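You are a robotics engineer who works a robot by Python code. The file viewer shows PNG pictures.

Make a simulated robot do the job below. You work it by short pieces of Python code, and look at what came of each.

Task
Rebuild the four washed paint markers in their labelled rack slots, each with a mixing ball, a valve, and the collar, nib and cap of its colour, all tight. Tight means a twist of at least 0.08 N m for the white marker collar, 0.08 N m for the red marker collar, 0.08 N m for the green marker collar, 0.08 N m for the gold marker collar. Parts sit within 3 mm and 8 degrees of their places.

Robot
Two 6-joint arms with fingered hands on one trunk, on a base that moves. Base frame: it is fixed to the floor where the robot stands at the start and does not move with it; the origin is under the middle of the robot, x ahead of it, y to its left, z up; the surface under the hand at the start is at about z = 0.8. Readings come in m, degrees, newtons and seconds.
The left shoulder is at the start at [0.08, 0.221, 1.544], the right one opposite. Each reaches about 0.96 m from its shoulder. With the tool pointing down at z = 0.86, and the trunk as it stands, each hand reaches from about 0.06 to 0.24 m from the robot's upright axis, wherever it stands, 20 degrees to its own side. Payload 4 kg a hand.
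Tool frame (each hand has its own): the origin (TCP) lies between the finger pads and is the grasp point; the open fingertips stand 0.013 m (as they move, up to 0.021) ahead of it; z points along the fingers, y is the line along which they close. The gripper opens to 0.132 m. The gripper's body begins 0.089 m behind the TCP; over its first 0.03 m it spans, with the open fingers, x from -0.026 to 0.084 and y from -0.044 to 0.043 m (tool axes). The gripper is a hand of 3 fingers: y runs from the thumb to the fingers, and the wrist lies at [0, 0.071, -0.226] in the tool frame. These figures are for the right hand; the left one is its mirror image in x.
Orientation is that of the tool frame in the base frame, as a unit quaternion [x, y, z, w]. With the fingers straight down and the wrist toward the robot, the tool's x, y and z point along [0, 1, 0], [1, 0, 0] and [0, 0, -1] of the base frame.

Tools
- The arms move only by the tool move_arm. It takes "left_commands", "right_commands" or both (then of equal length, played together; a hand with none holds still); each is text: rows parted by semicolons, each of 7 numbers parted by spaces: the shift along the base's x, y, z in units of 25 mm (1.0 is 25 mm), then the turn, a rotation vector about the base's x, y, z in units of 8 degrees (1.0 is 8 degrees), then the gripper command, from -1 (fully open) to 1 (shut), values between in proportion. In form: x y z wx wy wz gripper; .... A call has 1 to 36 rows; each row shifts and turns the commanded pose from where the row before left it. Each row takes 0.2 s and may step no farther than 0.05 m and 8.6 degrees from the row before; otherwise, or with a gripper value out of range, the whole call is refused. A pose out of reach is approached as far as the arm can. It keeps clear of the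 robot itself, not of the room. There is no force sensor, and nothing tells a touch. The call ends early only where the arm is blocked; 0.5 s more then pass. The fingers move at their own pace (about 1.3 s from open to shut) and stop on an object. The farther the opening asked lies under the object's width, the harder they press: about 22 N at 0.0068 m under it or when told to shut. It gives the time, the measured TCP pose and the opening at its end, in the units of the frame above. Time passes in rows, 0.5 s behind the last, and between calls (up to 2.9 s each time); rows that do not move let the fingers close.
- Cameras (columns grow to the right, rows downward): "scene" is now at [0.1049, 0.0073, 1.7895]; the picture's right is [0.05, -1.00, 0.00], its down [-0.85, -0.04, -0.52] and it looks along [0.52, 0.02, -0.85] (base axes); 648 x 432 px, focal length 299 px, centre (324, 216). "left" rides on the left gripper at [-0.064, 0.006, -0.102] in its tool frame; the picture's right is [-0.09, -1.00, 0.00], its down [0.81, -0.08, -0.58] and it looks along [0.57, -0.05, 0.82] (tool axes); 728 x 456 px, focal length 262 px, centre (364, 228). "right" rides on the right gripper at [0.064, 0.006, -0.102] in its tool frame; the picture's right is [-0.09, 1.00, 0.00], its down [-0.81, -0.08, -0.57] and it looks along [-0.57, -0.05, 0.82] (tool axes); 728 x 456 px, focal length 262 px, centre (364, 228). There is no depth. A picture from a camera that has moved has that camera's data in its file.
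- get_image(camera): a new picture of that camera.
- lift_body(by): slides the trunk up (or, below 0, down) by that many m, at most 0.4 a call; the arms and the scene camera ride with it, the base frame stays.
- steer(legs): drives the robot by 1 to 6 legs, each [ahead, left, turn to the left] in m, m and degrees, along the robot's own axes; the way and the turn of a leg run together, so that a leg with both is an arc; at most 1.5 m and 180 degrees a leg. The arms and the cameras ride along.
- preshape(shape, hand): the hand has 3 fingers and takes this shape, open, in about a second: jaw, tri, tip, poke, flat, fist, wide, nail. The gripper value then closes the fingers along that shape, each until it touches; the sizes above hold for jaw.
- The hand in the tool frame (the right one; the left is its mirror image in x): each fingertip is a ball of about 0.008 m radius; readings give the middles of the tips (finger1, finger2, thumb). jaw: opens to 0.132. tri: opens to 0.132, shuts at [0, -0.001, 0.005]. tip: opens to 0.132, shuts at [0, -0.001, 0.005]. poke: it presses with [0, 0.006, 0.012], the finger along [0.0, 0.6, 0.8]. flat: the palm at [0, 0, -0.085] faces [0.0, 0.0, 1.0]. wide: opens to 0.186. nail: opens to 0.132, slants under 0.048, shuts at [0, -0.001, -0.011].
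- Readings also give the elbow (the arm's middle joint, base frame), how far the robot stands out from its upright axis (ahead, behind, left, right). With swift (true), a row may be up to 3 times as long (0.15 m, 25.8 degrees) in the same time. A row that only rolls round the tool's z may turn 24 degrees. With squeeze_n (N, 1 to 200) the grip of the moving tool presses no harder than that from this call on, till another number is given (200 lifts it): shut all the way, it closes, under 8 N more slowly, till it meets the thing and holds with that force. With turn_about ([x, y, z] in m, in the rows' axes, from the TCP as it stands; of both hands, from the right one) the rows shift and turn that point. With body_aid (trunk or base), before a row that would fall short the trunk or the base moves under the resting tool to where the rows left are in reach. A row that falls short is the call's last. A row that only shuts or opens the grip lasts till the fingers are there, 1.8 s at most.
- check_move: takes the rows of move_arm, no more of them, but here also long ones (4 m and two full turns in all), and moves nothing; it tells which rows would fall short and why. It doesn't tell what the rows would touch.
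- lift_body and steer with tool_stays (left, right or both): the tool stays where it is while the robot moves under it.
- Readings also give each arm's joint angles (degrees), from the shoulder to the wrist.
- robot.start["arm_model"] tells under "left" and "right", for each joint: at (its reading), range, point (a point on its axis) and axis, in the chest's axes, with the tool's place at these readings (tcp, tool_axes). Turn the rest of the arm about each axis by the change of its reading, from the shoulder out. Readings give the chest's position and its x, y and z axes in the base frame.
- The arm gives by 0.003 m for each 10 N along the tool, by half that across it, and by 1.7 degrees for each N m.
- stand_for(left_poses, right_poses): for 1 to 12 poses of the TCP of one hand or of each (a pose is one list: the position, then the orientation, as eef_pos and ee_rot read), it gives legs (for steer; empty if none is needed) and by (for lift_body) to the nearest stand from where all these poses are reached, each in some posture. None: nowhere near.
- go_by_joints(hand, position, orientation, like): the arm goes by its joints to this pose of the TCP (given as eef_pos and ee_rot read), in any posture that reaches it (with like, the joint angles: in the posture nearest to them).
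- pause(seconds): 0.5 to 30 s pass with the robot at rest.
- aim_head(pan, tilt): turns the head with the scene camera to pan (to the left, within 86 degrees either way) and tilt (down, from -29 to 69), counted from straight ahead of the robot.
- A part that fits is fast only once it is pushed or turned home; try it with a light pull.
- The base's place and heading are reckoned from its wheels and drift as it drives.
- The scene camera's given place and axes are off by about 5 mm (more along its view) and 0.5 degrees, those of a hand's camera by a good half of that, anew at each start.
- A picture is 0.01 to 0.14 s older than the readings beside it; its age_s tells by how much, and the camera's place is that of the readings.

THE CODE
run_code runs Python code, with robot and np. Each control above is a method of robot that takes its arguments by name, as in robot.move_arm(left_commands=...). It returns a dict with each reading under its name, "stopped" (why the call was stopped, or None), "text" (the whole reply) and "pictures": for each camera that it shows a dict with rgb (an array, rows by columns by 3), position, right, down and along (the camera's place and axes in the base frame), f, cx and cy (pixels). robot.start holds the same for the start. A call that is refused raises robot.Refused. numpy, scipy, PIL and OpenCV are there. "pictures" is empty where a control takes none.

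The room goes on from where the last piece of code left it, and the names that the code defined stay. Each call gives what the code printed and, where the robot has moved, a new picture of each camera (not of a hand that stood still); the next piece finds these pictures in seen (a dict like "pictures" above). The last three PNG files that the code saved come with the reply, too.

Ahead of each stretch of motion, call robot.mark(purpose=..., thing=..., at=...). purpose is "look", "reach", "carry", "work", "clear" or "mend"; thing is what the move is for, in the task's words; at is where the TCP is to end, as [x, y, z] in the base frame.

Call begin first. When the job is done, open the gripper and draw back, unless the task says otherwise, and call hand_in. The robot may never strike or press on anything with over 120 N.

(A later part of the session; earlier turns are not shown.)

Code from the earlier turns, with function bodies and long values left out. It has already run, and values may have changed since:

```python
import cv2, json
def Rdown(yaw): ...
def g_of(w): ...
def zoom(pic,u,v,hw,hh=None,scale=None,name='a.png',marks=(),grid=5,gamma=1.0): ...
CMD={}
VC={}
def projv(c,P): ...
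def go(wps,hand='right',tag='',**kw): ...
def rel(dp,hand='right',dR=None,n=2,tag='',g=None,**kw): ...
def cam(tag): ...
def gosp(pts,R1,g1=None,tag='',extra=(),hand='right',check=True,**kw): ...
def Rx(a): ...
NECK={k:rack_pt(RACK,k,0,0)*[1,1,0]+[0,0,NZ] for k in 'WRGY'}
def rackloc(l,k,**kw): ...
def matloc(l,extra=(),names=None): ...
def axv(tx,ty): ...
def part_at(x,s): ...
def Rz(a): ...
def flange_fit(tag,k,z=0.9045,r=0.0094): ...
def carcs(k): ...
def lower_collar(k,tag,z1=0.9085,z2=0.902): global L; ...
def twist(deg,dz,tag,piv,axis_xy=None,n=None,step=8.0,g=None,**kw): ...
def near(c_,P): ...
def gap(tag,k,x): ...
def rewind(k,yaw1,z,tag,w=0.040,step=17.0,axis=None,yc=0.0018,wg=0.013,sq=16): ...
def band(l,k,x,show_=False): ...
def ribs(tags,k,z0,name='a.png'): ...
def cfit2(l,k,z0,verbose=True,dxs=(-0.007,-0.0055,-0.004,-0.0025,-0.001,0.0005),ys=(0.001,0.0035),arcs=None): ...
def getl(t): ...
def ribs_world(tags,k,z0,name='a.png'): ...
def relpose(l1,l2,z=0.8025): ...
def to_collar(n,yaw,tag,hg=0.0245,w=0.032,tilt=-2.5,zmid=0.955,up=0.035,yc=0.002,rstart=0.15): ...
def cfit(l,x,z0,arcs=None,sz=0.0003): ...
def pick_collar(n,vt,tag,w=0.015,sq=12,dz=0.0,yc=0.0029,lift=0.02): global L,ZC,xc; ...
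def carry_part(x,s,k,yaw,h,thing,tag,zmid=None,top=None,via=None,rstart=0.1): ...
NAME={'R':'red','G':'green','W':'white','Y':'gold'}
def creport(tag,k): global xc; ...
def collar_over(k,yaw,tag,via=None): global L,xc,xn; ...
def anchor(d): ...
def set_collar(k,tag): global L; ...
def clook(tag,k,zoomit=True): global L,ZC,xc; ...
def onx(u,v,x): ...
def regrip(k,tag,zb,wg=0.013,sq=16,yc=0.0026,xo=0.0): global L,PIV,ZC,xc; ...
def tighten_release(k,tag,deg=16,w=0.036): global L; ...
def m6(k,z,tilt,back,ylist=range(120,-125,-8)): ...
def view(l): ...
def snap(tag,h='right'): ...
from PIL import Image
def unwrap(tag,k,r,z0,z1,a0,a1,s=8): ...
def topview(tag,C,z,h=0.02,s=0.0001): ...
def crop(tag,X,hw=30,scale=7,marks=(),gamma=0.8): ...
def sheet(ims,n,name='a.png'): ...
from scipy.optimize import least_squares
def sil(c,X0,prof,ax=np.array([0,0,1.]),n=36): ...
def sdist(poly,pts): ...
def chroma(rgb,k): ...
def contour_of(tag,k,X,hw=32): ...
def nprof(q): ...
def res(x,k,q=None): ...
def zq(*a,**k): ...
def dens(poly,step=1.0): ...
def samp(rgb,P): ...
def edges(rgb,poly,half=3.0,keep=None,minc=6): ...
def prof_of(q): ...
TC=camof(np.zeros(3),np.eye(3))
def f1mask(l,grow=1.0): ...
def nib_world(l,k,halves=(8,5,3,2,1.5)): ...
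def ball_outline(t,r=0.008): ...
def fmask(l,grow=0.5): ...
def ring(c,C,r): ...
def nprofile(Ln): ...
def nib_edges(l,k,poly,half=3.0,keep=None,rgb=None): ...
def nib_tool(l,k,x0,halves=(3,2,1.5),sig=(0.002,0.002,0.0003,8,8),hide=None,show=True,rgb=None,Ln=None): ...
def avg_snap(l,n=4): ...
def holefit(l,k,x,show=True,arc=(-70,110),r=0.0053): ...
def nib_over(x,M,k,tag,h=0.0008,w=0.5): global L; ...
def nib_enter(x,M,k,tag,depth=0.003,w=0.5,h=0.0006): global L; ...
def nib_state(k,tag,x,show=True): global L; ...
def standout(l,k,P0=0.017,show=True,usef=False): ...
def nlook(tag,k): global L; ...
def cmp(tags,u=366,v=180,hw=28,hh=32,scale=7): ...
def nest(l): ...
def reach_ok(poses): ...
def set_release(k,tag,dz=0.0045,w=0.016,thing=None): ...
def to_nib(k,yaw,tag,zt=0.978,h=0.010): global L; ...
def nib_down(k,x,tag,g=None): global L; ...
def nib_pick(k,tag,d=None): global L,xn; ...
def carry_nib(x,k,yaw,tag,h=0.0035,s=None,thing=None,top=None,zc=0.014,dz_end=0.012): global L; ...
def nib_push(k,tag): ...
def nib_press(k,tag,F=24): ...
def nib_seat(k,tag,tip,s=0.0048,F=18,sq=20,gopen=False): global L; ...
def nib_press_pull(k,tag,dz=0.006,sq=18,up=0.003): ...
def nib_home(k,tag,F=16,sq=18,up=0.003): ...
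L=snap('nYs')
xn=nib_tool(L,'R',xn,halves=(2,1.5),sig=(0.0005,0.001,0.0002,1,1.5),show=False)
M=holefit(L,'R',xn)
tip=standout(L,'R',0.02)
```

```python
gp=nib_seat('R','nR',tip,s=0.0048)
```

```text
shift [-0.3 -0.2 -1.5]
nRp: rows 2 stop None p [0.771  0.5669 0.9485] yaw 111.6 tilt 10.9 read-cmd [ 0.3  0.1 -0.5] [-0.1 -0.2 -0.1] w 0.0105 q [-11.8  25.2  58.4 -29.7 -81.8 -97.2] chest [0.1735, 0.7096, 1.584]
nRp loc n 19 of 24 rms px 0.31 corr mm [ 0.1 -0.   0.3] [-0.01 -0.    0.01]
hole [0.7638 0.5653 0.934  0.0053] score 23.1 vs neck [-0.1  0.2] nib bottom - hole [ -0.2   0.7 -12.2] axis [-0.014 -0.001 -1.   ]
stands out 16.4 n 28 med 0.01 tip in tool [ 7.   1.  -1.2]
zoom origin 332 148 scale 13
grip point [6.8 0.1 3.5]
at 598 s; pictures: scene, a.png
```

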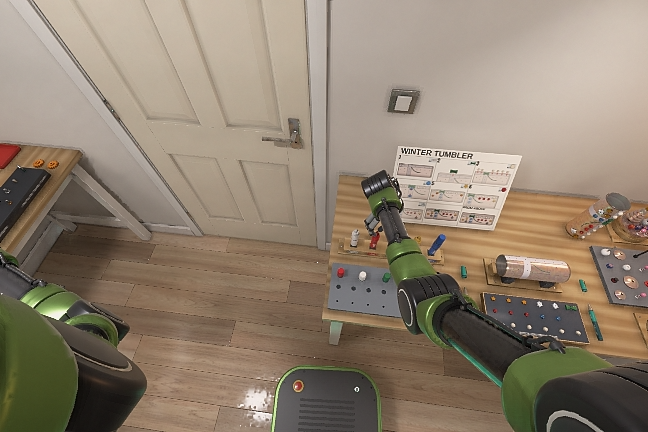

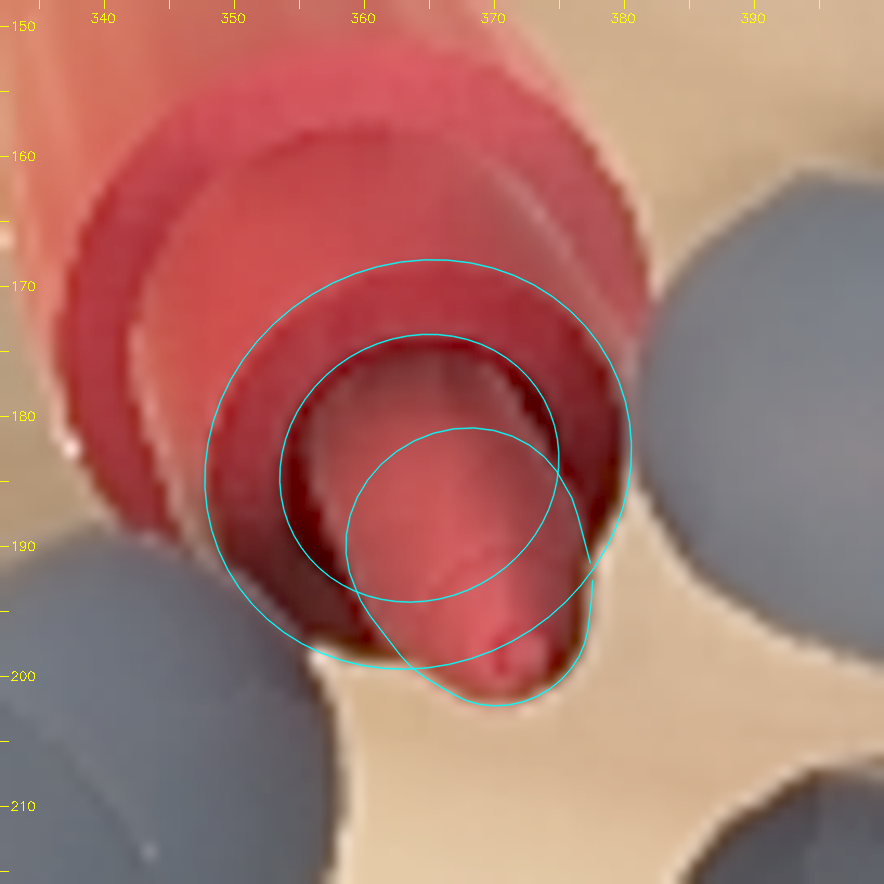

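```python
pc,Rc=CMD['right']
go([dict(p=pc+[0,-0.0003,0.0015],n=1),dict(n=1),dict(g=g_of(0.0),n=1,gnow=True),dict(n=1)],tag='nRj',squeeze_n=18);nlook('nRj','R')
go([dict(p=np.r_[CMD['right'][0][:2],0.9425],n=3)],tag='nRk');nlook('nRk','R');z1=VC['nRk'][0][2]
go([dict(p=np.r_[CMD['right'][0][:2],z1+0.0035],n=3)],tag='nRl');nlook('nRl','R');cmp(['nRp','nRj','nRk','nRl'],v=175,hh=36,hw=28,scale=7)
```

```text
nRj: rows 4 stop None p [0.7721 0.5646 0.9505] yaw 111.6 tilt 10.9 read-cmd [ 1.4 -1.9  0. ] [-0.1 -0.2 -0.1] w 0.0006 q [-11.7  25.2  58.7 -29.7 -82.  -97.5] chest [0.1736, 0.7096, 1.584]
nRj loc n 20 of 24 rms px 0.47 corr mm [-0.3  0.2  0.1] [0.01 0.02 0.01]
z 0.9504 true-cmd [ 0.1 -0.4 -0.1] [[12.7, 8.4, 6.1], [-12.6, 0.6, 2.5], [0.3, -4.9, 2.5]]
nRk: rows 3 stop None p [0.7716 0.5654 0.9466] yaw 111.6 tilt 11.0 read-cmd [ 0.9 -1.1  4.1] [ 0.  -0.2 -0.1] w 0.0001 q [-11.7  25.5  57.4 -29.7 -81.2 -97. ] chest [0.172, 0.7097, 1.5832]
nRk loc n 20 of 24 rms px 0.38 corr mm [0.3 0.7 0.5] [ 0.02 -0.02  0.02]
z 0.9471 true-cmd [ 0.3 -0.6  4.6] [[12.7, 8.4, 6.1], [-12.6, 0.6, 2.5], [0.3, -4.9, 2.5]]
nRl: rows 3 stop None p [0.7702 0.5657 0.9515] yaw 111.6 tilt 11.1 read-cmd [-0.5 -0.8  0.9] [-0.  -0.1 -0.1] w 0.0001 q [-11.9  25.   58.8 -29.7 -82.1 -97.4] chest [0.1753, 0.709, 1.584]
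nRl loc n 20 of 24 rms px 0.41 corr mm [-0.1  0.1  0.1] [0.   0.01 0.  ]
z 0.9505 true-cmd [-0.6  0.6 -0.1] [[12.2, 9.1, 4.8], [-12.6, 0.6, 2.5], [0.2, -6.4, 2.7]]
at 602 s; pictures: scene, right, a.png
```

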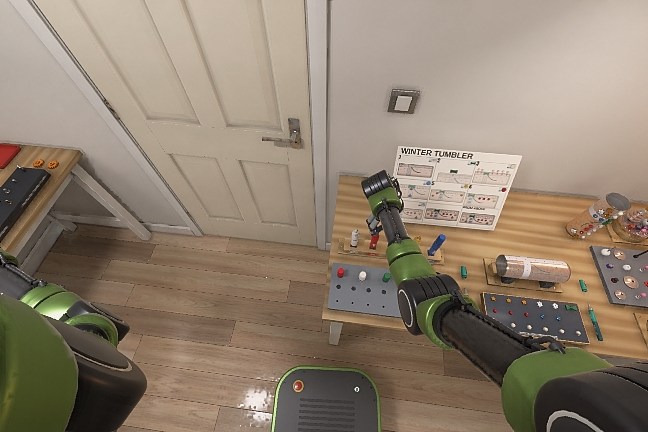

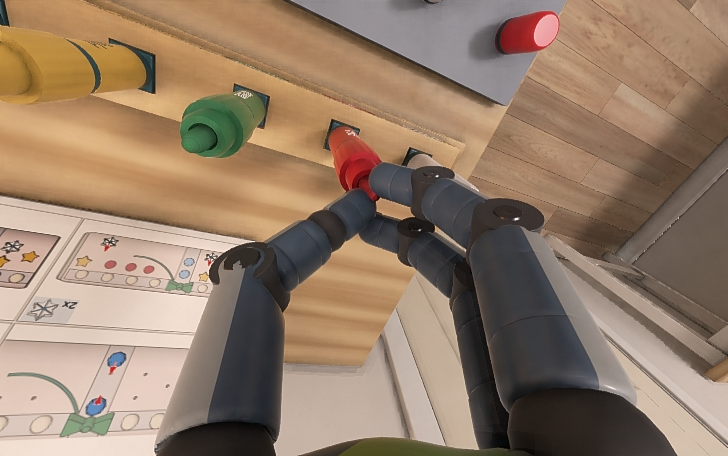

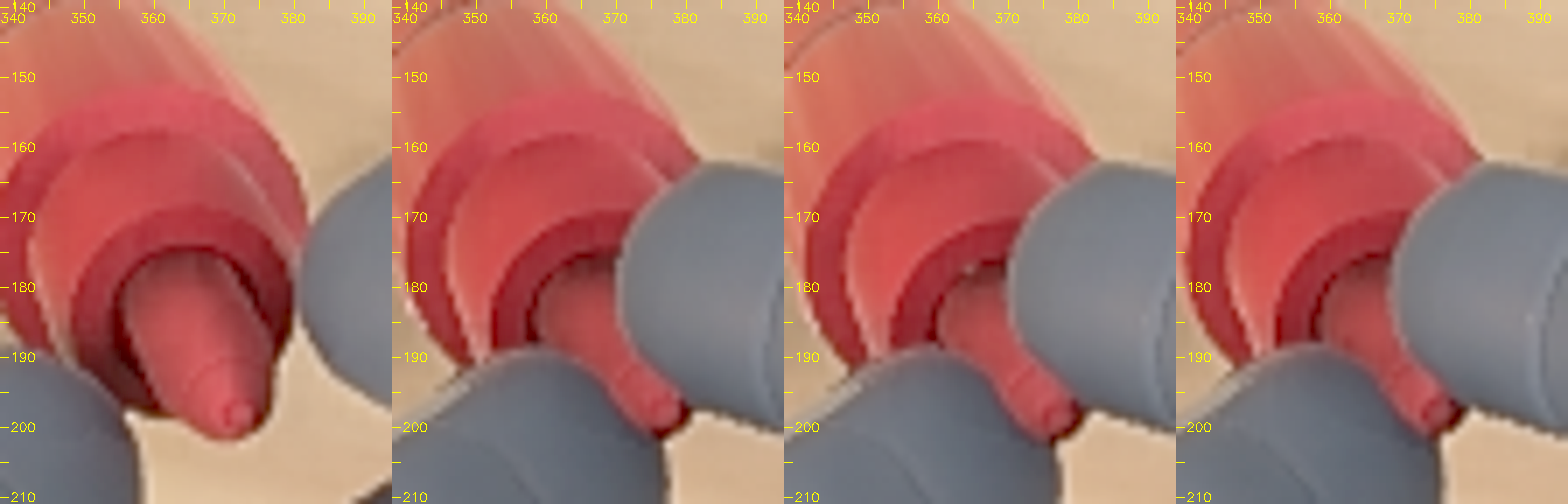

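```python
def track(a,b,box,maxs=5):
    """sub-pixel shift of a patch from picture a to picture b"""
    u0,v0,u1,v1=box;A=getl(a)['pic']['rgb'].astype(np.float32);B_=getl(b)['pic']['rgb'].astype(np.float32)
    def hp(I): return cv2.GaussianBlur(I,(0,0),0.8)-cv2.GaussianBlur(I,(0,0),4)
    A,B_=hp(A),hp(B_);vv,uu=np.mgrid[v0:v1,u0:u1].astype(np.float32);T=A[v0:v1,u0:u1];best=None
    def sc(du,dv):
        W=cv2.remap(B_,uu+np.float32(du),vv+np.float32(dv),cv2.INTER_CUBIC);return (W*T).sum()/np.sqrt((W*W).sum()*(T*T).sum())
    c=(0,0)
    for st,n in ((1,maxs),(0.25,4),(0.0625,4)):
        s,du,dv=max((sc(c[0]+i*st,c[1]+j*st),c[0]+i*st,c[1]+j*st) for i in range(-n,n+1) for j in range(-n,n+1));c=(du,dv)
    return np.array([du,dv]),round(float(s),2)
def report(a,b,k):
    ca,cb=cam(a),cam(b);p,R=VC[a];ex=R[:,0].copy();ex[2]=0;ex/=np.linalg.norm(ex);print(a,'->',b,'hand dz',round((VC[b][0][2]-p[2])*1000,1))
    for nm,z,r,hw in [('foot',0.845,0.0115,(11,5)),('band',0.892,0.0122,(12,4)),('shoulder',0.9205,0.0113,(12,7)),('rim',0.934,0.0068,(6,5))]:
        X=np.r_[NECK[k][:2],z]+ex*r;u=projv(ca,X[None])[0];st=projv(cb,X[None])[0]-u;up=projv(cb,(X+[0,0,0.001])[None])[0]-projv(cb,X[None])[0]
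        ui,vi=int(u[0])-3,int(u[1])+1;d,s=track(a,b,(ui-hw[0],vi-hw[1],ui+hw[0],vi+hw[1]))
        print('  ',nm,u.round(0),'moved',d.round(2),s,'if still',st.round(2),'px per mm up',up.round(2))
for a,b,k in [('nRj','nRk','R'),('nRk','nRl','R'),('nRq','nRr','R'),('nGq','nGr','G'),('nWq','nWr','W'),('nYq','nYr','Y')]: report(a,b,k)
cmp(['nRj','nRk','nRl'],u=358,v=160,hw=34,hh=48,scale=7)
```

```text
nRj -> nRk hand dz -3.3
   foot [342. 125.] moved [0.56 0.44] 0.99 if still [0.71 0.56] px per mm up [0.15 0.25]
   band [351. 138.] moved [1.12 0.69] 0.94 if still [1.07 0.98] px per mm up [0.24 0.39]
   shoulder [359. 153.] moved [1.25 0.81] 0.96 if still [1.45 1.49] px per mm up [0.33 0.55]
   rim [364. 169.] moved [0.94 1.44] 0.97 if still [1.7 2. ] px per mm up [0.4  0.71]
nRk -> nRl hand dz 3.4
   foot [343. 126.] moved [-2.06  0.44] 0.99 if still [-2.51  0.15] px per mm up [0.14 0.24]
   band [352. 139.] moved [-1.94  0.06] 0.98 if still [-3.23 -0.13] px per mm up [0.22 0.38]
   shoulder [360. 154.] moved [-1.81 -0.31] 0.94 if still [-3.91 -0.53] px per mm up [0.3  0.53]
   rim [366. 171.] moved [-1.62 -0.88] 0.98 if still [-4.3 -1. ] px per mm up [0.36 0.68]
nRq -> nRr hand dz 4.4
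   foot [343. 123.] moved [-2.44  1.56] 0.97 if still [-2.76  1.78] px per mm up [0.14 0.24]
   band [352. 136.] moved [-4.19 -0.19] 0.88 if still [-3.49  1.68] px per mm up [0.21 0.37]
   shoulder [360. 150.] moved [-3.81 -0.62] 0.92 if still [-4.21  1.38] px per mm up [0.3  0.52]
   rim [366. 167.] moved [-5.75 -1.62] 0.93 if still [-4.65  0.81] px per mm up [0.35 0.67]
nGq -> nGr hand dz 3.0
   foot [344. 131.] moved [-1.5  -0.88] 0.97 if still [-1.52 -1.02] px per mm up [0.13 0.22]
   band [352. 143.] moved [-2.62 -1.  ] 0.94 if still [-2.   -1.46] px per mm up [0.2  0.34]
   shoulder [359. 157.] moved [-0.81 -0.31] 0.96 if still [-2.45 -1.95] px per mm up [0.27 0.48]
   rim [365. 173.] moved [-0.75 -0.38] 0.98 if still [-2.71 -2.39] px per mm up [0.33 0.63]
nWq -> nWr hand dz 3.2
   foot [349. 118.] moved [-0.19  0.44] 0.99 if still [-0.15  0.11] px per mm up [0.12 0.28]
   band [355. 134.] moved [-0.69  0.25] 0.9 if still [-0.16 -0.29] px per mm up [0.18 0.43]
   shoulder [362. 150.] moved [-0.25 -0.25] 0.96 if still [-0.22 -0.81] px per mm up [0.26 0.61]
   rim [366. 169.] moved [-0.81 -0.44] 0.98 if still [-0.3  -1.35] px per mm up [0.31 0.77]
nYq -> nYr hand dz 4.3
   foot [351. 120.] moved [-1.62 -0.19] 0.98 if still [-1.74 -0.96] px per mm up [0.11 0.28]
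   band [358. 136.] moved [-1.75  0.  ] 0.95 if still [-2.1  -1.67] px per mm up [0.17 0.43]
   shoulder [365. 153.] moved [-1.62  0.  ] 0.91 if still [-2.46 -2.48] px per mm up [0.24 0.61]
   rim [369. 172.] moved [-1.   -0.44] 0.97 if still [-2.67 -3.21] px per mm up [0.28 0.77]
at 602 s; pictures: a.png
```

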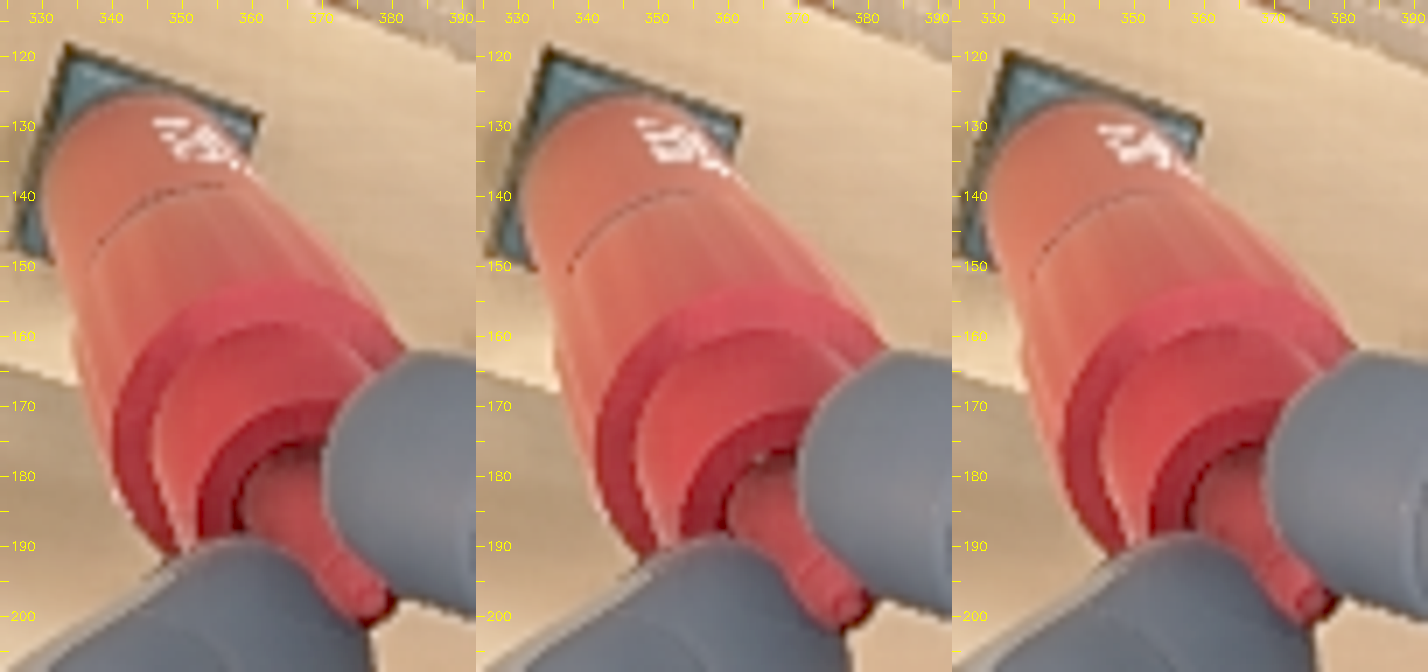

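```python
rel([0,0,0.0045],n=2,tag='nRm');nlook('nRm','R');report('nRl','nRm','R');print('tip',track('nRl','nRm',(370,192,381,203)));cmp(['nRk','nRl','nRm'],u=358,v=160,hw=34,hh=48,scale=7)
```

```text
nRm: rows 2 stop None p [0.7691 0.5672 0.9548] yaw 111.6 tilt 11.1 read-cmd [-1.6  0.7 -0.3] [-0.  -0.1 -0.1] w 0.0001 q [-11.9  24.9  59.8 -29.6 -82.8 -97.8] chest [0.175, 0.709, 1.5841]
nRm loc n 19 of 24 rms px 0.11 corr mm [ 1.  -0.3  0.1] [-0.03 -0.04  0.01]
z 0.9544 true-cmd [-0.8  0.8 -0.7] [[12.2, 9.1, 4.8], [-12.6, 0.6, 2.5], [0.2, -6.4, 2.7]]
nRl -> nRm hand dz 3.9
   foot [341. 126.] moved [-0.44 -0.31] 0.96 if still [-0.61 -0.73] px per mm up [0.13 0.24]
   band [349. 139.] moved [-0.06  0.25] 0.96 if still [-1.04 -1.21] px per mm up [0.2  0.36]
   shoulder [356. 154.] moved [0.12 0.  ] 0.99 if still [-1.47 -1.78] px per mm up [0.28 0.51]
   rim [362. 170.] moved [0.   0.06] 1.0 if still [-1.75 -2.35] px per mm up [0.34 0.65]
tip (array([0., 0.]), 1.0)
at 602 s; pictures: scene, right, a.png
```

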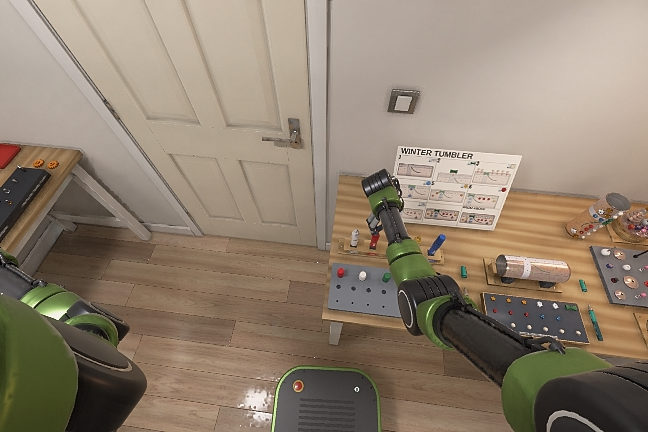

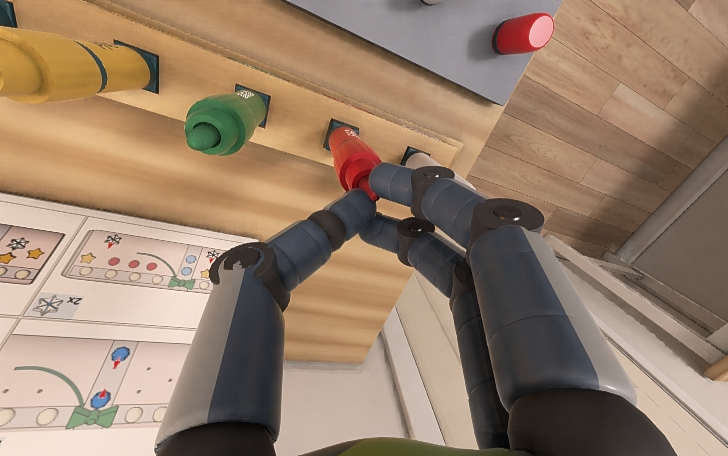

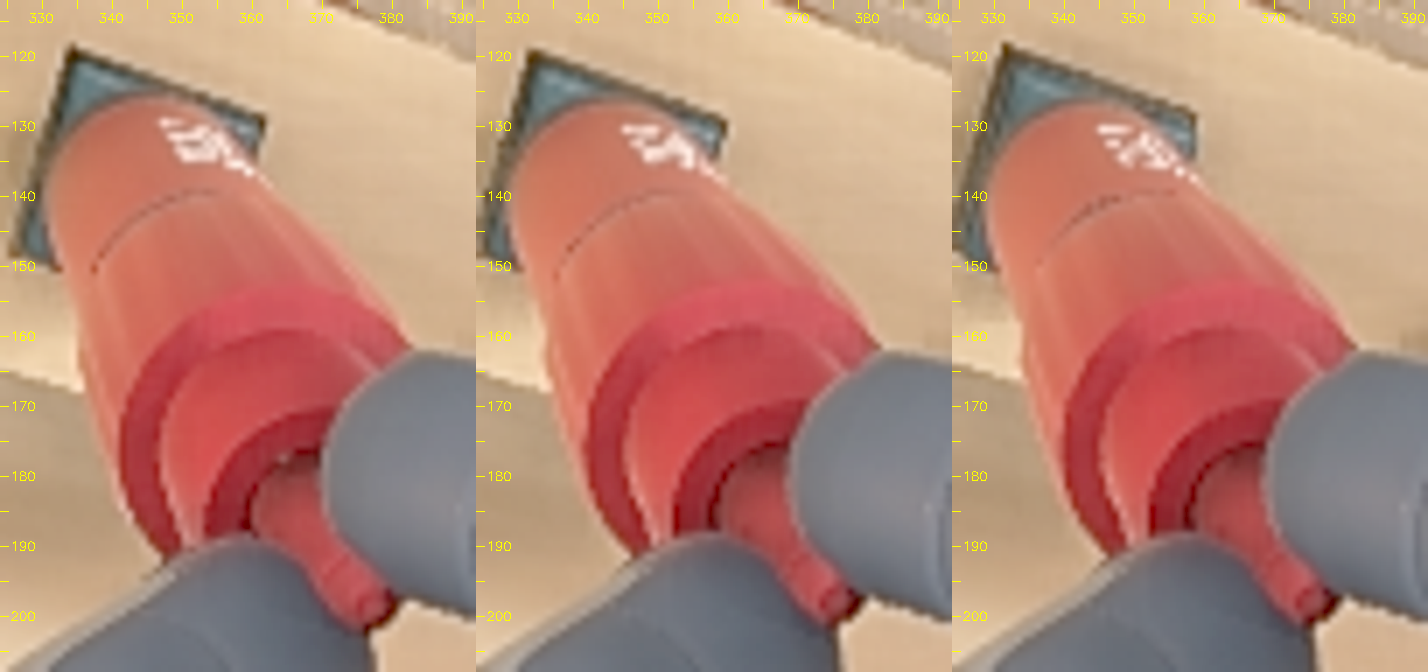

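```python
set_release('R','nRs',dz=0.0075);L=snap('nRs');rackloc(L,'R');avg_snap(L,4);standout(L,'R',0.0155);Image.open('a.png').save('b.png')
cmp(['nGi','nGp','nGs','nRp','nRo','nRs','nWs','nYs'],u=367,v=186,hw=20,hh=22,scale=9)
```

```text
nRs: rows 3 stop None p [0.771  0.5667 0.947 ] yaw 111.6 tilt 11.1 read-cmd [ 0.3  0.2 -0.6] [-0.  -0.1 -0.1] w 0.0164 q [-11.9  25.1  58.2 -29.7 -81.6 -97.1] chest [0.175, 0.7091, 1.5841]
nRs loc n 20 of 24 rms px 0.25 corr mm [-0.4 -0.2  0.1] [-0.02  0.03  0.01]
hole [0.7642 0.5651 0.934  0.0053] score 27.0 vs neck [0.3 0. ] nib bottom - hole [ -1.5   0.8 -13.4] axis [-0.016 -0.    -1.   ]
stands out 15.6 n 27 med 0.01 tip in tool [ 5.9  0.5 -1.9]
zoom origin 332 148 scale 13
at 604 s; pictures: scene, right, b.png, a.png
```

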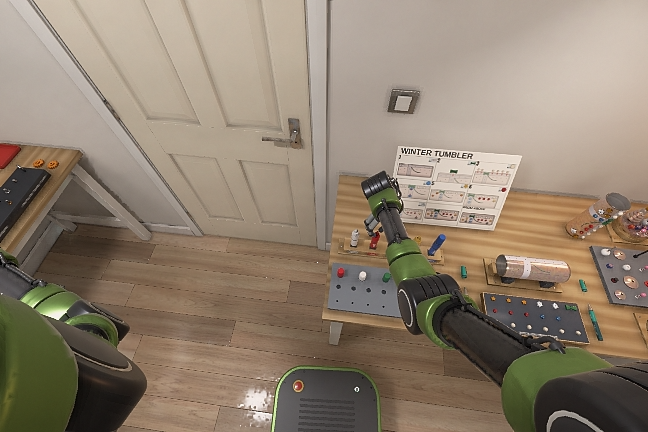

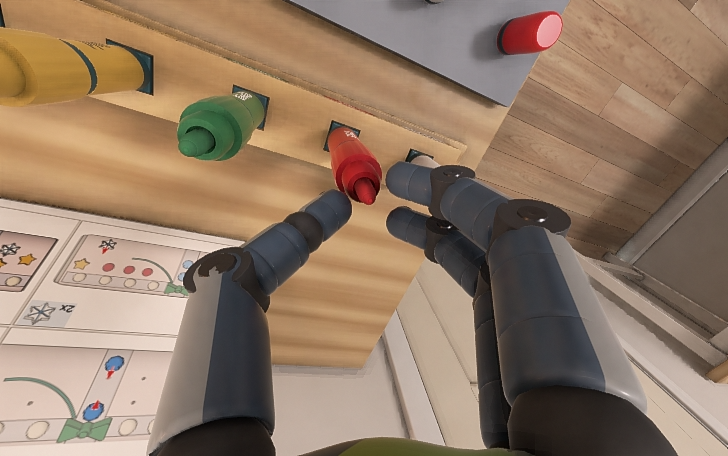

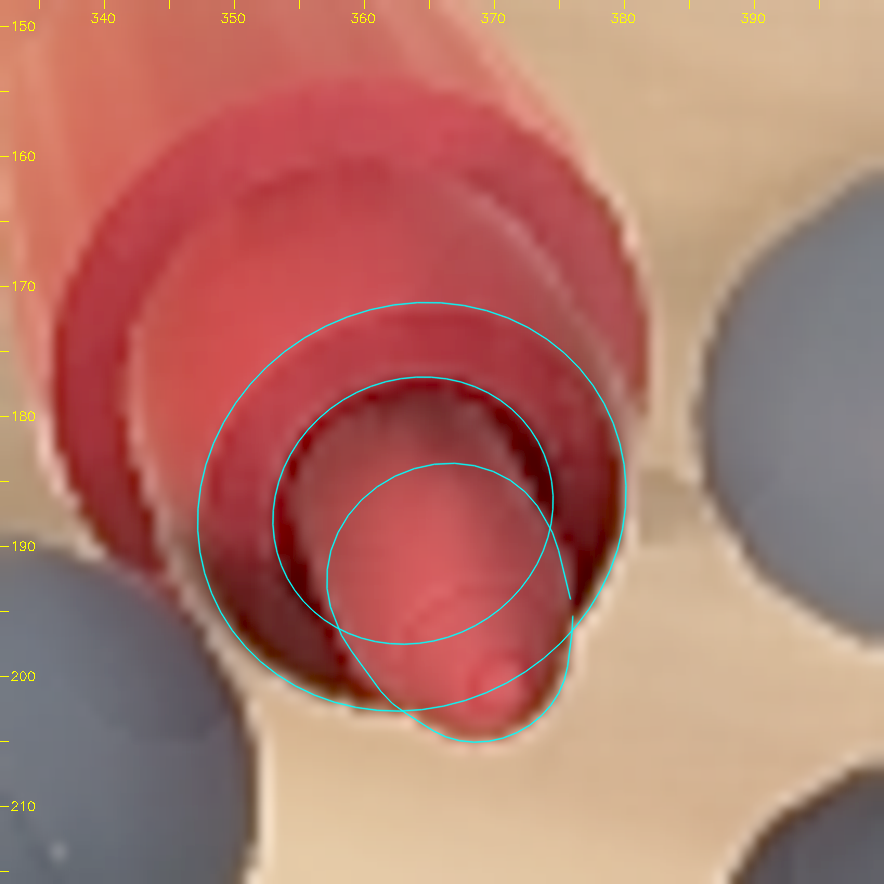

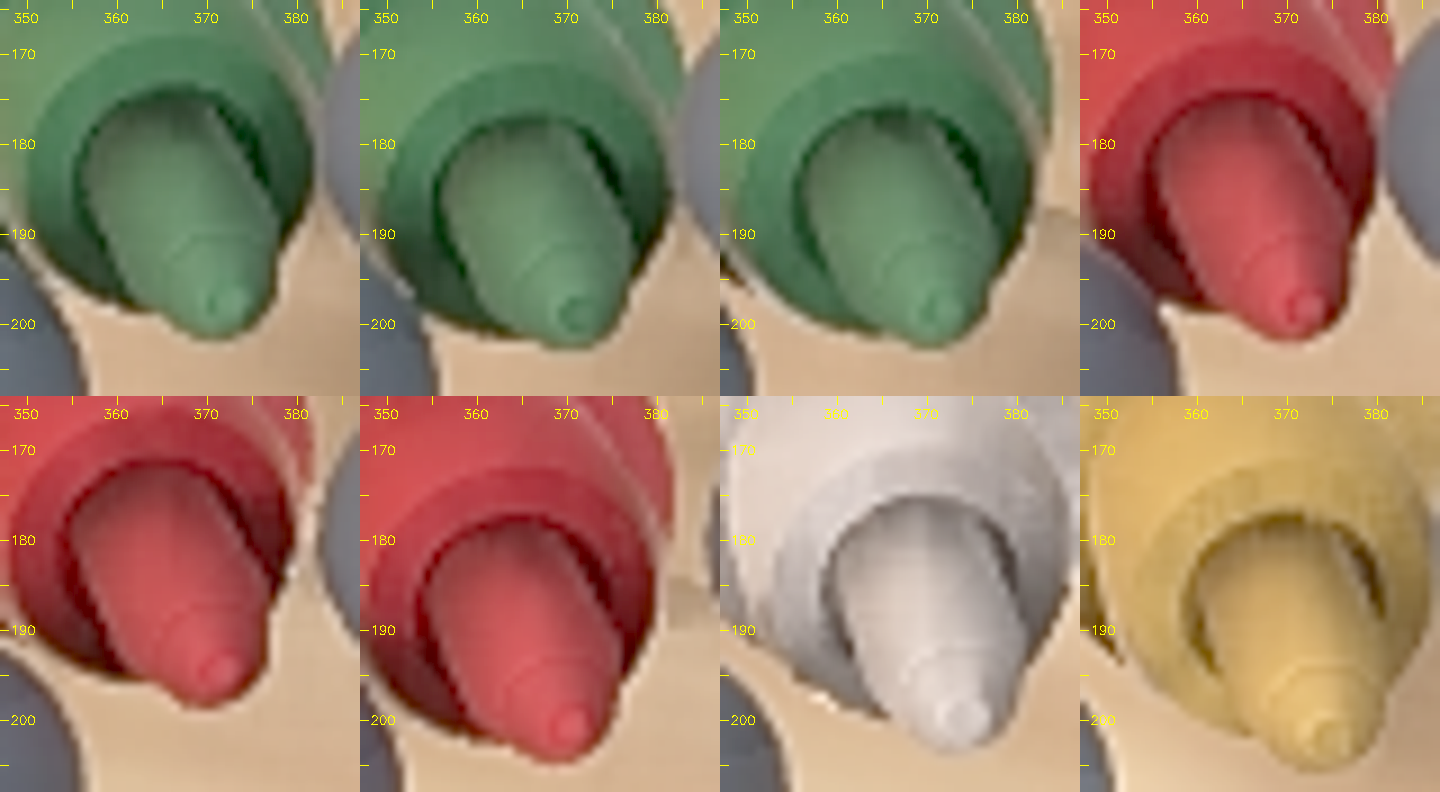

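```python
CAP=dict(R=np.array([0.6562,0.6815]),W=np.array([0.6468,0.605]),G=np.array([0.6464,0.5224]),Y=np.array([0.6343,0.4682]))
VWc=[('nGa','Y'),('nGa','G'),('nWb','Y'),('nWd','G'),('nYe','G'),('nYe','W'),('nYe','R'),('nGe','W'),('nGe','R'),('nRs','R'),('nYs','G'),('nYs','W')]
def cprof(q): return [(q[0],0),(q[1],0.0025),(q[2],0.02),(q[3],q[4]-0.8157)]
q=np.array([0.0095,0.011,0.0117,0.0118,0.856]);xy={v:CAP[v[1]].copy() for v in VWc}
for it,half in enumerate([5,4,3,2,1.5]):
    E={v:nib_edges(getl(v[0]),v[1],sil(cam(v[0]),np.r_[xy[v],q[4]],cprof(q)),half,keep=lambda Q:(Q[:,1]>3)&(Q[:,0]<724)) for v in VWc}
    def f(x):
        qq=x[:5] if it>0 else q
        return np.concatenate([sdist(sil(cam(v[0]),np.r_[x[5+2*i:7+2*i],qq[4]],cprof(qq)),E[v]) for i,v in enumerate(VWc)]+[(x[5+2*i:7+2*i]-np.mean([x[5+2*j:7+2*j] for j,w in enumerate(VWc) if w[1]==v[1]],0))/0.001 for i,v in enumerate(VWc)])
    so=least_squares(f,np.r_[q,np.concatenate([xy[v] for v in VWc])],x_scale=0.001,loss='soft_l1',f_scale=0.4,max_nfev=10)
    if it>0:q=so.x[:5]
    for i,v in enumerate(VWc): xy[v]=so.x[5+2*i:7+2*i]
print(q.round(5),np.median(abs(so.fun)));print({v:xy[v].round(4).tolist() for v in VWc})
sheet([crop(v[0],np.r_[xy[v],0.837],hw=44,marks=[sil(cam(v[0]),np.r_[xy[v],q[4]],cprof(q))],scale=4) for v in VWc],4)
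```

```text
[0.00952 0.01121 0.01209 0.01167 0.85542] 0.23798745812678135
{('nGa', 'Y'): [0.635, 0.4685], ('nGa', 'G'): [0.6469, 0.5221], ('nWb', 'Y'): [0.6347, 0.4688], ('nWd', 'G'): [0.6473, 0.5218], ('nYe', 'G'): [0.6468, 0.5222], ('nYe', 'W'): [0.6465, 0.6073], ('nYe', 'R'): [0.6563, 0.682], ('nGe', 'W'): [0.6467, 0.6066], ('nGe', 'R'): [0.6565, 0.682], ('nRs', 'R'): [0.6566, 0.6812], ('nYs', 'G'): [0.647, 0.5221], ('nYs', 'W'): [0.6466, 0.6069]}
at 604 s; pictures: a.png
```

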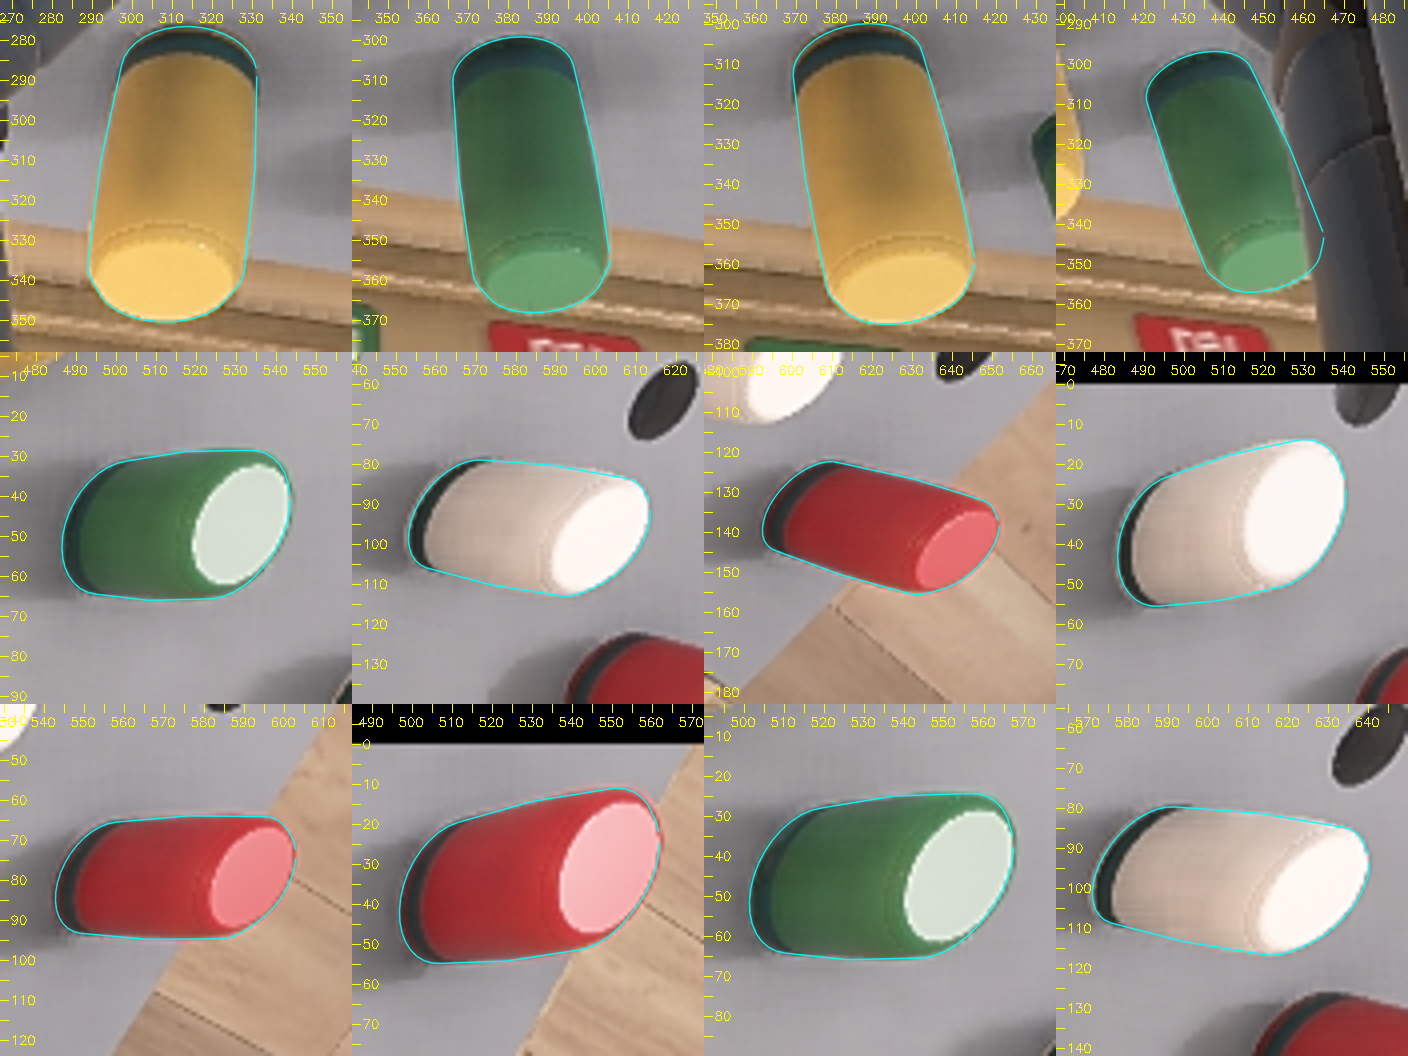

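```python
CAP=dict(R=np.array([0.6565,0.6817]),W=np.array([0.6466,0.607]),G=np.array([0.647,0.5221]),Y=np.array([0.6349,0.4686]));CZ=0.8555;CL=0.0398
CPR=[(0.0095,0),(0.0112,0.0025),(0.0119,0.02),(0.0118,CL)];CPIN=np.array([0,0.0022,0.0043]);CS=0.013;CTILT=-3.5;CYAW=122
def cap_world(l,k,halves=(8,5,3,2,1.5)):
    c=cam(l['tag']);x=np.r_[CAP[k],CZ];fm=f1mask(l,2)
    for half in halves:
        E=nib_edges(l,k,sil(c,x,CPR),half,keep=fm)
        so=least_squares(lambda y:np.r_[sdist(sil(c,y,CPR),E),(y[2]-CZ)/0.0001],x,x_scale=0.001,loss='cauchy',f_scale=0.5,max_nfev=15);x=so.x
    print('cap',k,x.round(4),'n',len(E),'med',np.median(abs(so.fun)).round(2));return x,sil(c,x,CPR)
def to_cap(k,tag,zt=0.98,h=0.010,yaw=None,far=0.07):
    global L
    p,R=CMD['right'];Rt=Rdown(yaw or CYAW)@Rx(CTILT);T=np.r_[CAP[k],CZ-CS]-Rt@CPIN-np.array([-0.0003,-0.0006,0.0])
    robot.mark(purpose='reach',thing=NAME[k]+' cap',at=T.round(3).tolist())
    u=T-p;u[2]=0;u/=np.linalg.norm(u)
    gosp([np.r_[p[:2],zt],np.r_[(p+u*far)[:2],zt-0.008],T+[0,0,0.05],T+[0,0,h]],Rt,g_of(0.035),tag=tag,step=0.024,rstart=0.15,rend=0.85,gstart=0.2,gend=0.6,rad=0.014,wv=5.5)
    L=snap(tag);p,R=matloc(L);x,s=cap_world(L,k);print('true-cmd',((p-CMD['right'][0])*1000).round(1),(L['tips']*1000).round(1).tolist(),'top in tool',(R.T@(x-p)*1000).round(1));zoom(L['pic'],372,195,60,56,scale=8,marks=[s],gamma=0.8);return x
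x=to_cap('R','kRa')
```

```text
kRa: rows 11 stop None p [0.6582 0.6791 0.8576] yaw 121.9 tilt 3.3 read-cmd [ 0.1 -1.1  0.9] [-0.1 -0.1 -0.1] w 0.0352 q [-32.7  14.7  57.1 -37.9 -75.8 -78.2] chest [0.1753, 0.711, 1.584]
['w1', 'w2']
kRa loc 2 rms px 0.11 corr [-0.8  0.9 -0.4] [0.01 0.   0.  ] true-cmd [-1.4  0.2  0.7]
cap R [0.6568 0.6811 0.8555] n 191 med 0.26
true-cmd [-1.4  0.2  0.7] [[11.9, 26.3, 4.9], [-11.6, 25.3, 4.7], [0.3, -25.9, 4.6]] top in tool [-0.4  0.4  1.9]
zoom origin 312 139 scale 8
at 607 s; pictures: scene, right, a.png
```

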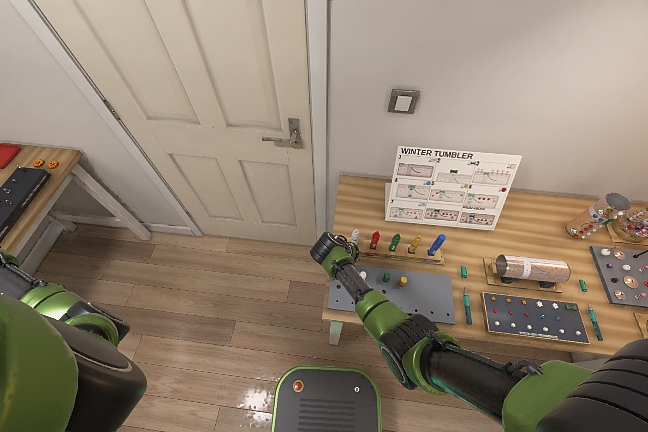

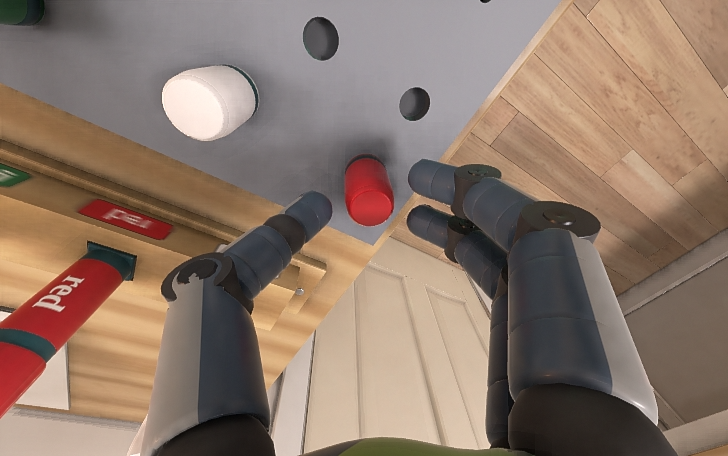

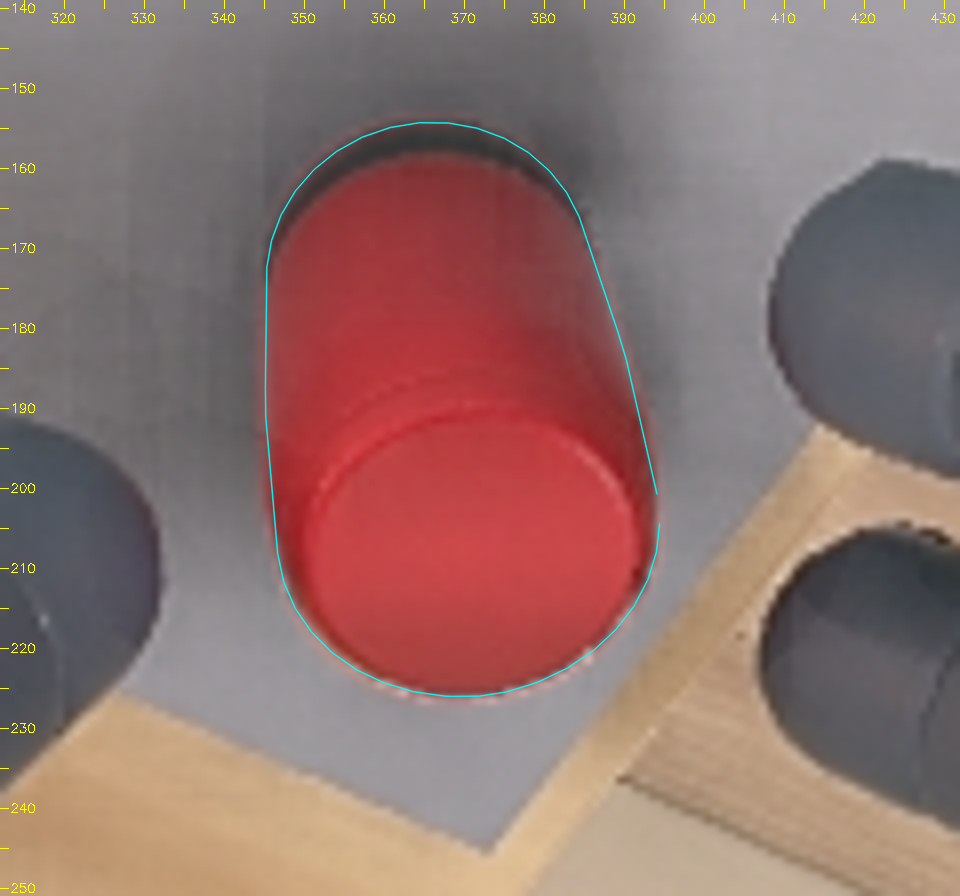

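```python
def cap_tool(l,k,x0,halves=(4,3,2,1.5),sig=(0.002,0.002,0.0002,6,6),show=True,vmin=0):
    fm=fmask(l,2.0);x=np.array(x0,float);sg=np.array(sig);pri=x.copy()
    S=lambda y:sil(TC,y[:3],CPR,ax=-axv(y[3],y[4]))
    for half in halves:
        E=nib_edges(l,k,S(x),half,keep=lambda Q:fm(Q)&(Q[:,1]>vmin))
        so=least_squares(lambda y:np.r_[sdist(S(y),E),1.5*(y-pri)/sg],x,x_scale=[0.001]*3+[1,1],loss='cauchy',f_scale=0.5,max_nfev=20);x=so.x
    print('cap top',(x[:3]*1000).round(1),'tilt',x[3:5].round(1),'bottom',(part_at(x,CL)*1000).round(1),'n',len(E),'med',np.median(abs(so.fun)).round(2))
    if show: zoom(l['pic'],372,195,52,54,scale=8,marks=[S(x)],gamma=0.7)
    return x
def cap_pick(k,x,tag):
    global L,xk
    pv,Rv=VC[L['tag']];pc,Rc=CMD['right'];d=(x-[0,0,CS])-(pv+Rv@CPIN)+0.5*(pv-pc-np.array([-0.0005,-0.0005,0]));print('shift',(d*1000).round(1))
    go([dict(p=pc+d,g=g_of(0.029),n=3),dict(g=g_of(0.013),n=1,gnow=True),dict(n=1)],tag=tag+'c',squeeze_n=12)
    L=snap(tag+'c');p,R=matloc(L);t=R.T@(np.r_[x[:2],CZ]-p);print('top in tool',(t*1000).round(1),(L['tips']*1000).round(1).tolist())
    robot.mark(purpose='carry',thing=NAME[k]+' cap',at=np.r_[NECK[k][:2],0.952].round(3).tolist())
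    rel([0,0,0.02],n=3,tag=tag+'d');L=snap(tag+'d');matloc(L);avg_snap(L,3);print((L['tips']*1000).round(1).tolist())
    xk=cap_tool(L,k,[0,0.003,t[2],0,CTILT])
cap_pick('R',x,'kR')
```

```text
shift [  0.9  -1.1 -10.4]
kRc: rows 5 stop None p [0.6579 0.679  0.8464] yaw 121.9 tilt 3.3 read-cmd [-1.1 -0.1  0.1] [-0.1 -0.1 -0.1] w 0.0189 q [-32.5  15.9  53.2 -38.4 -73.6 -76.7] chest [0.1752, 0.711, 1.584]
['w1', 'w2']
kRc loc 2 rms px 0.09 corr [ 0.8  0.1 -0.3] [ 0.   -0.01  0.03] true-cmd [-0.7  0.4 -0.3]
top in tool [ 0.5  2.7 -9.3] [[12.4, 17.5, 4.1], [-12.5, 15.5, 4.5], [-0.4, -15.1, 2.7]]
kRd: rows 3 stop None p [0.6582 0.679  0.8668] yaw 121.9 tilt 3.3 read-cmd [-0.8 -0.1  0.5] [-0.1 -0.1 -0.1] w 0.0189 q [-32.4  14.1  59.5 -37.7 -77.1 -79.6] chest [0.1751, 0.711, 1.584]
['w1', 'w2']
kRd loc 2 rms px 0.13 corr [ 0.6 -0.6 -0.5] [-0.01 -0.02  0.04] true-cmd [-0.6  0.   0.1]
[[12.4, 17.5, 4.1], [-12.5, 15.5, 4.5], [-0.4, -15.1, 2.7]]
cap top [ 1.   4.5 -9.4] tilt [-5.2 -5.8] bottom [-2.5  0.5 30.1] n 152 med 0.24
zoom origin 320 141 scale 8
at 610 s; pictures: scene, right, a.png
```

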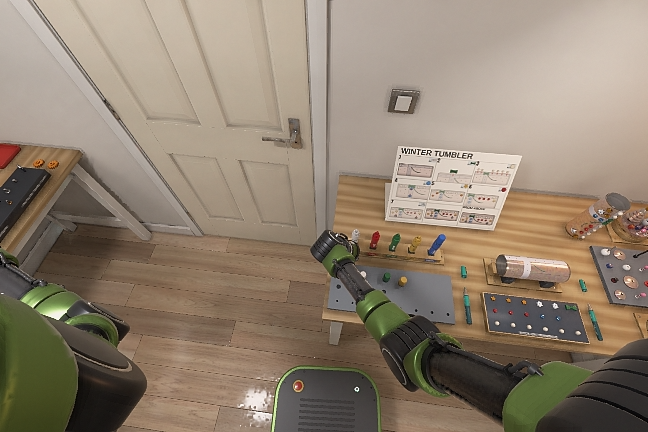

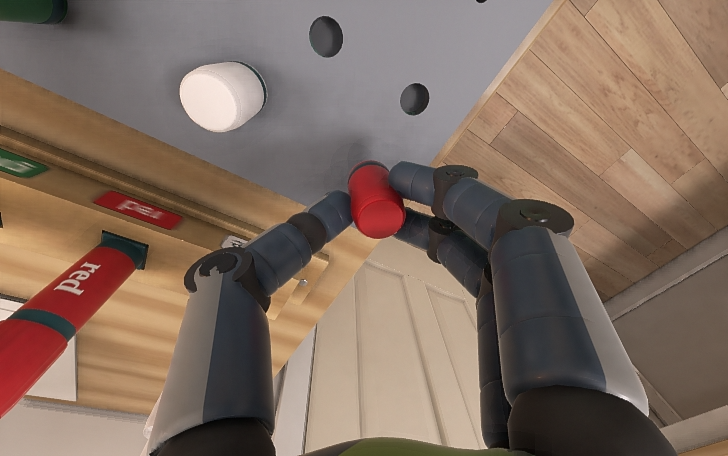

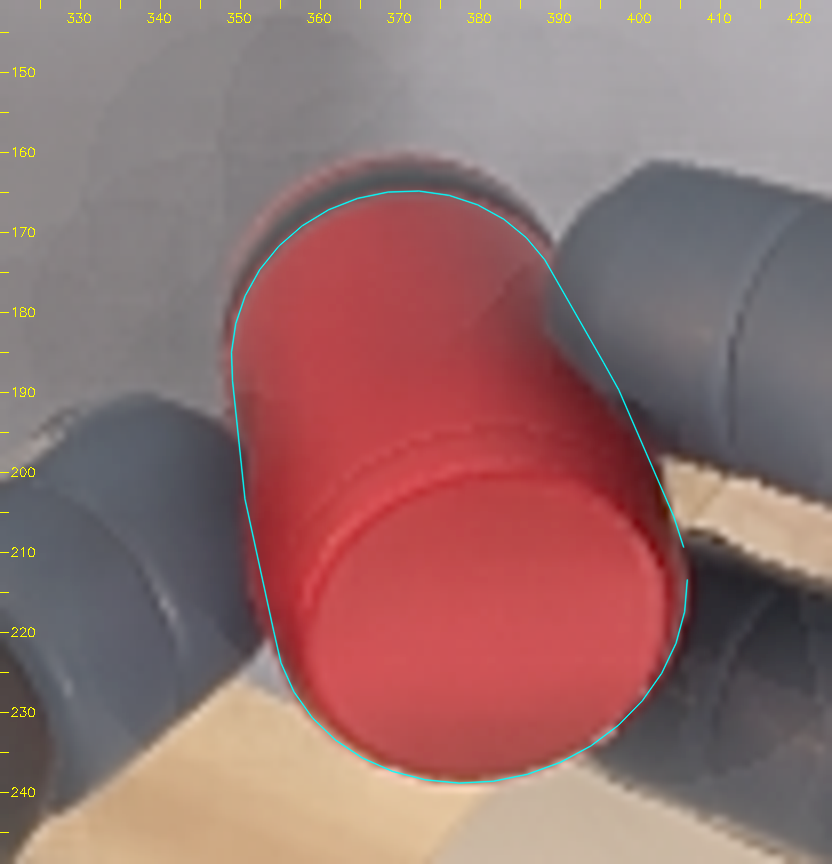

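```python
def band_cal(tag,k):
    l=getl(tag);c=cam(tag);x=np.r_[CAP[k],CZ];fm=f1mask(l,2);sb=0.034;r=np.array([0.0112,0.0119])
    pr=lambda sb,r:[(0.0095,0),(r[0],0.0025),(r[1],0.008),(r[1],sb)]
    y=np.r_[x[:2],sb,r]
    for half in (3,2,1.5,1.5):
        E=nib_edges(l,k,sil(c,np.r_[y[:2],CZ],pr(y[2],y[3:])),half,keep=fm)
        so=least_squares(lambda z:sdist(sil(c,np.r_[z[:2],CZ],pr(z[2],z[3:])),E),y,x_scale=0.001,loss='cauchy',f_scale=0.5,max_nfev=15);y=so.x
    print(tag,k,y.round(4),np.median(abs(so.fun)).round(2));return y,sil(c,np.r_[y[:2],CZ],pr(y[2],y[3:]))
ims=[]
for t,k in [('kRa','R'),('kRa','W'),('nGa','Y'),('nGa','G'),('nWb','Y'),('nYe','R')]:
    y,s=band_cal(t,k);ims.append(crop(t,np.r_[y[:2],0.837],hw=50,marks=[s],scale=4))
sheet(ims,3)
```

```text
kRa R [0.6568 0.6811 0.0334 0.011  0.0119] 0.01
kRa W [0.6475 0.6048 0.0387 0.0112 0.0121] 0.03
nGa Y [0.6349 0.4685 0.0335 0.0112 0.0119] 0.01
nGa G [0.6474 0.5224 0.0333 0.0107 0.0118] 0.03
nWb Y [0.6349 0.4689 0.0333 0.0111 0.012 ] 0.02
nYe R [0.6562 0.6824 0.0334 0.0108 0.0118] 0.01
at 610 s; pictures: a.png
```

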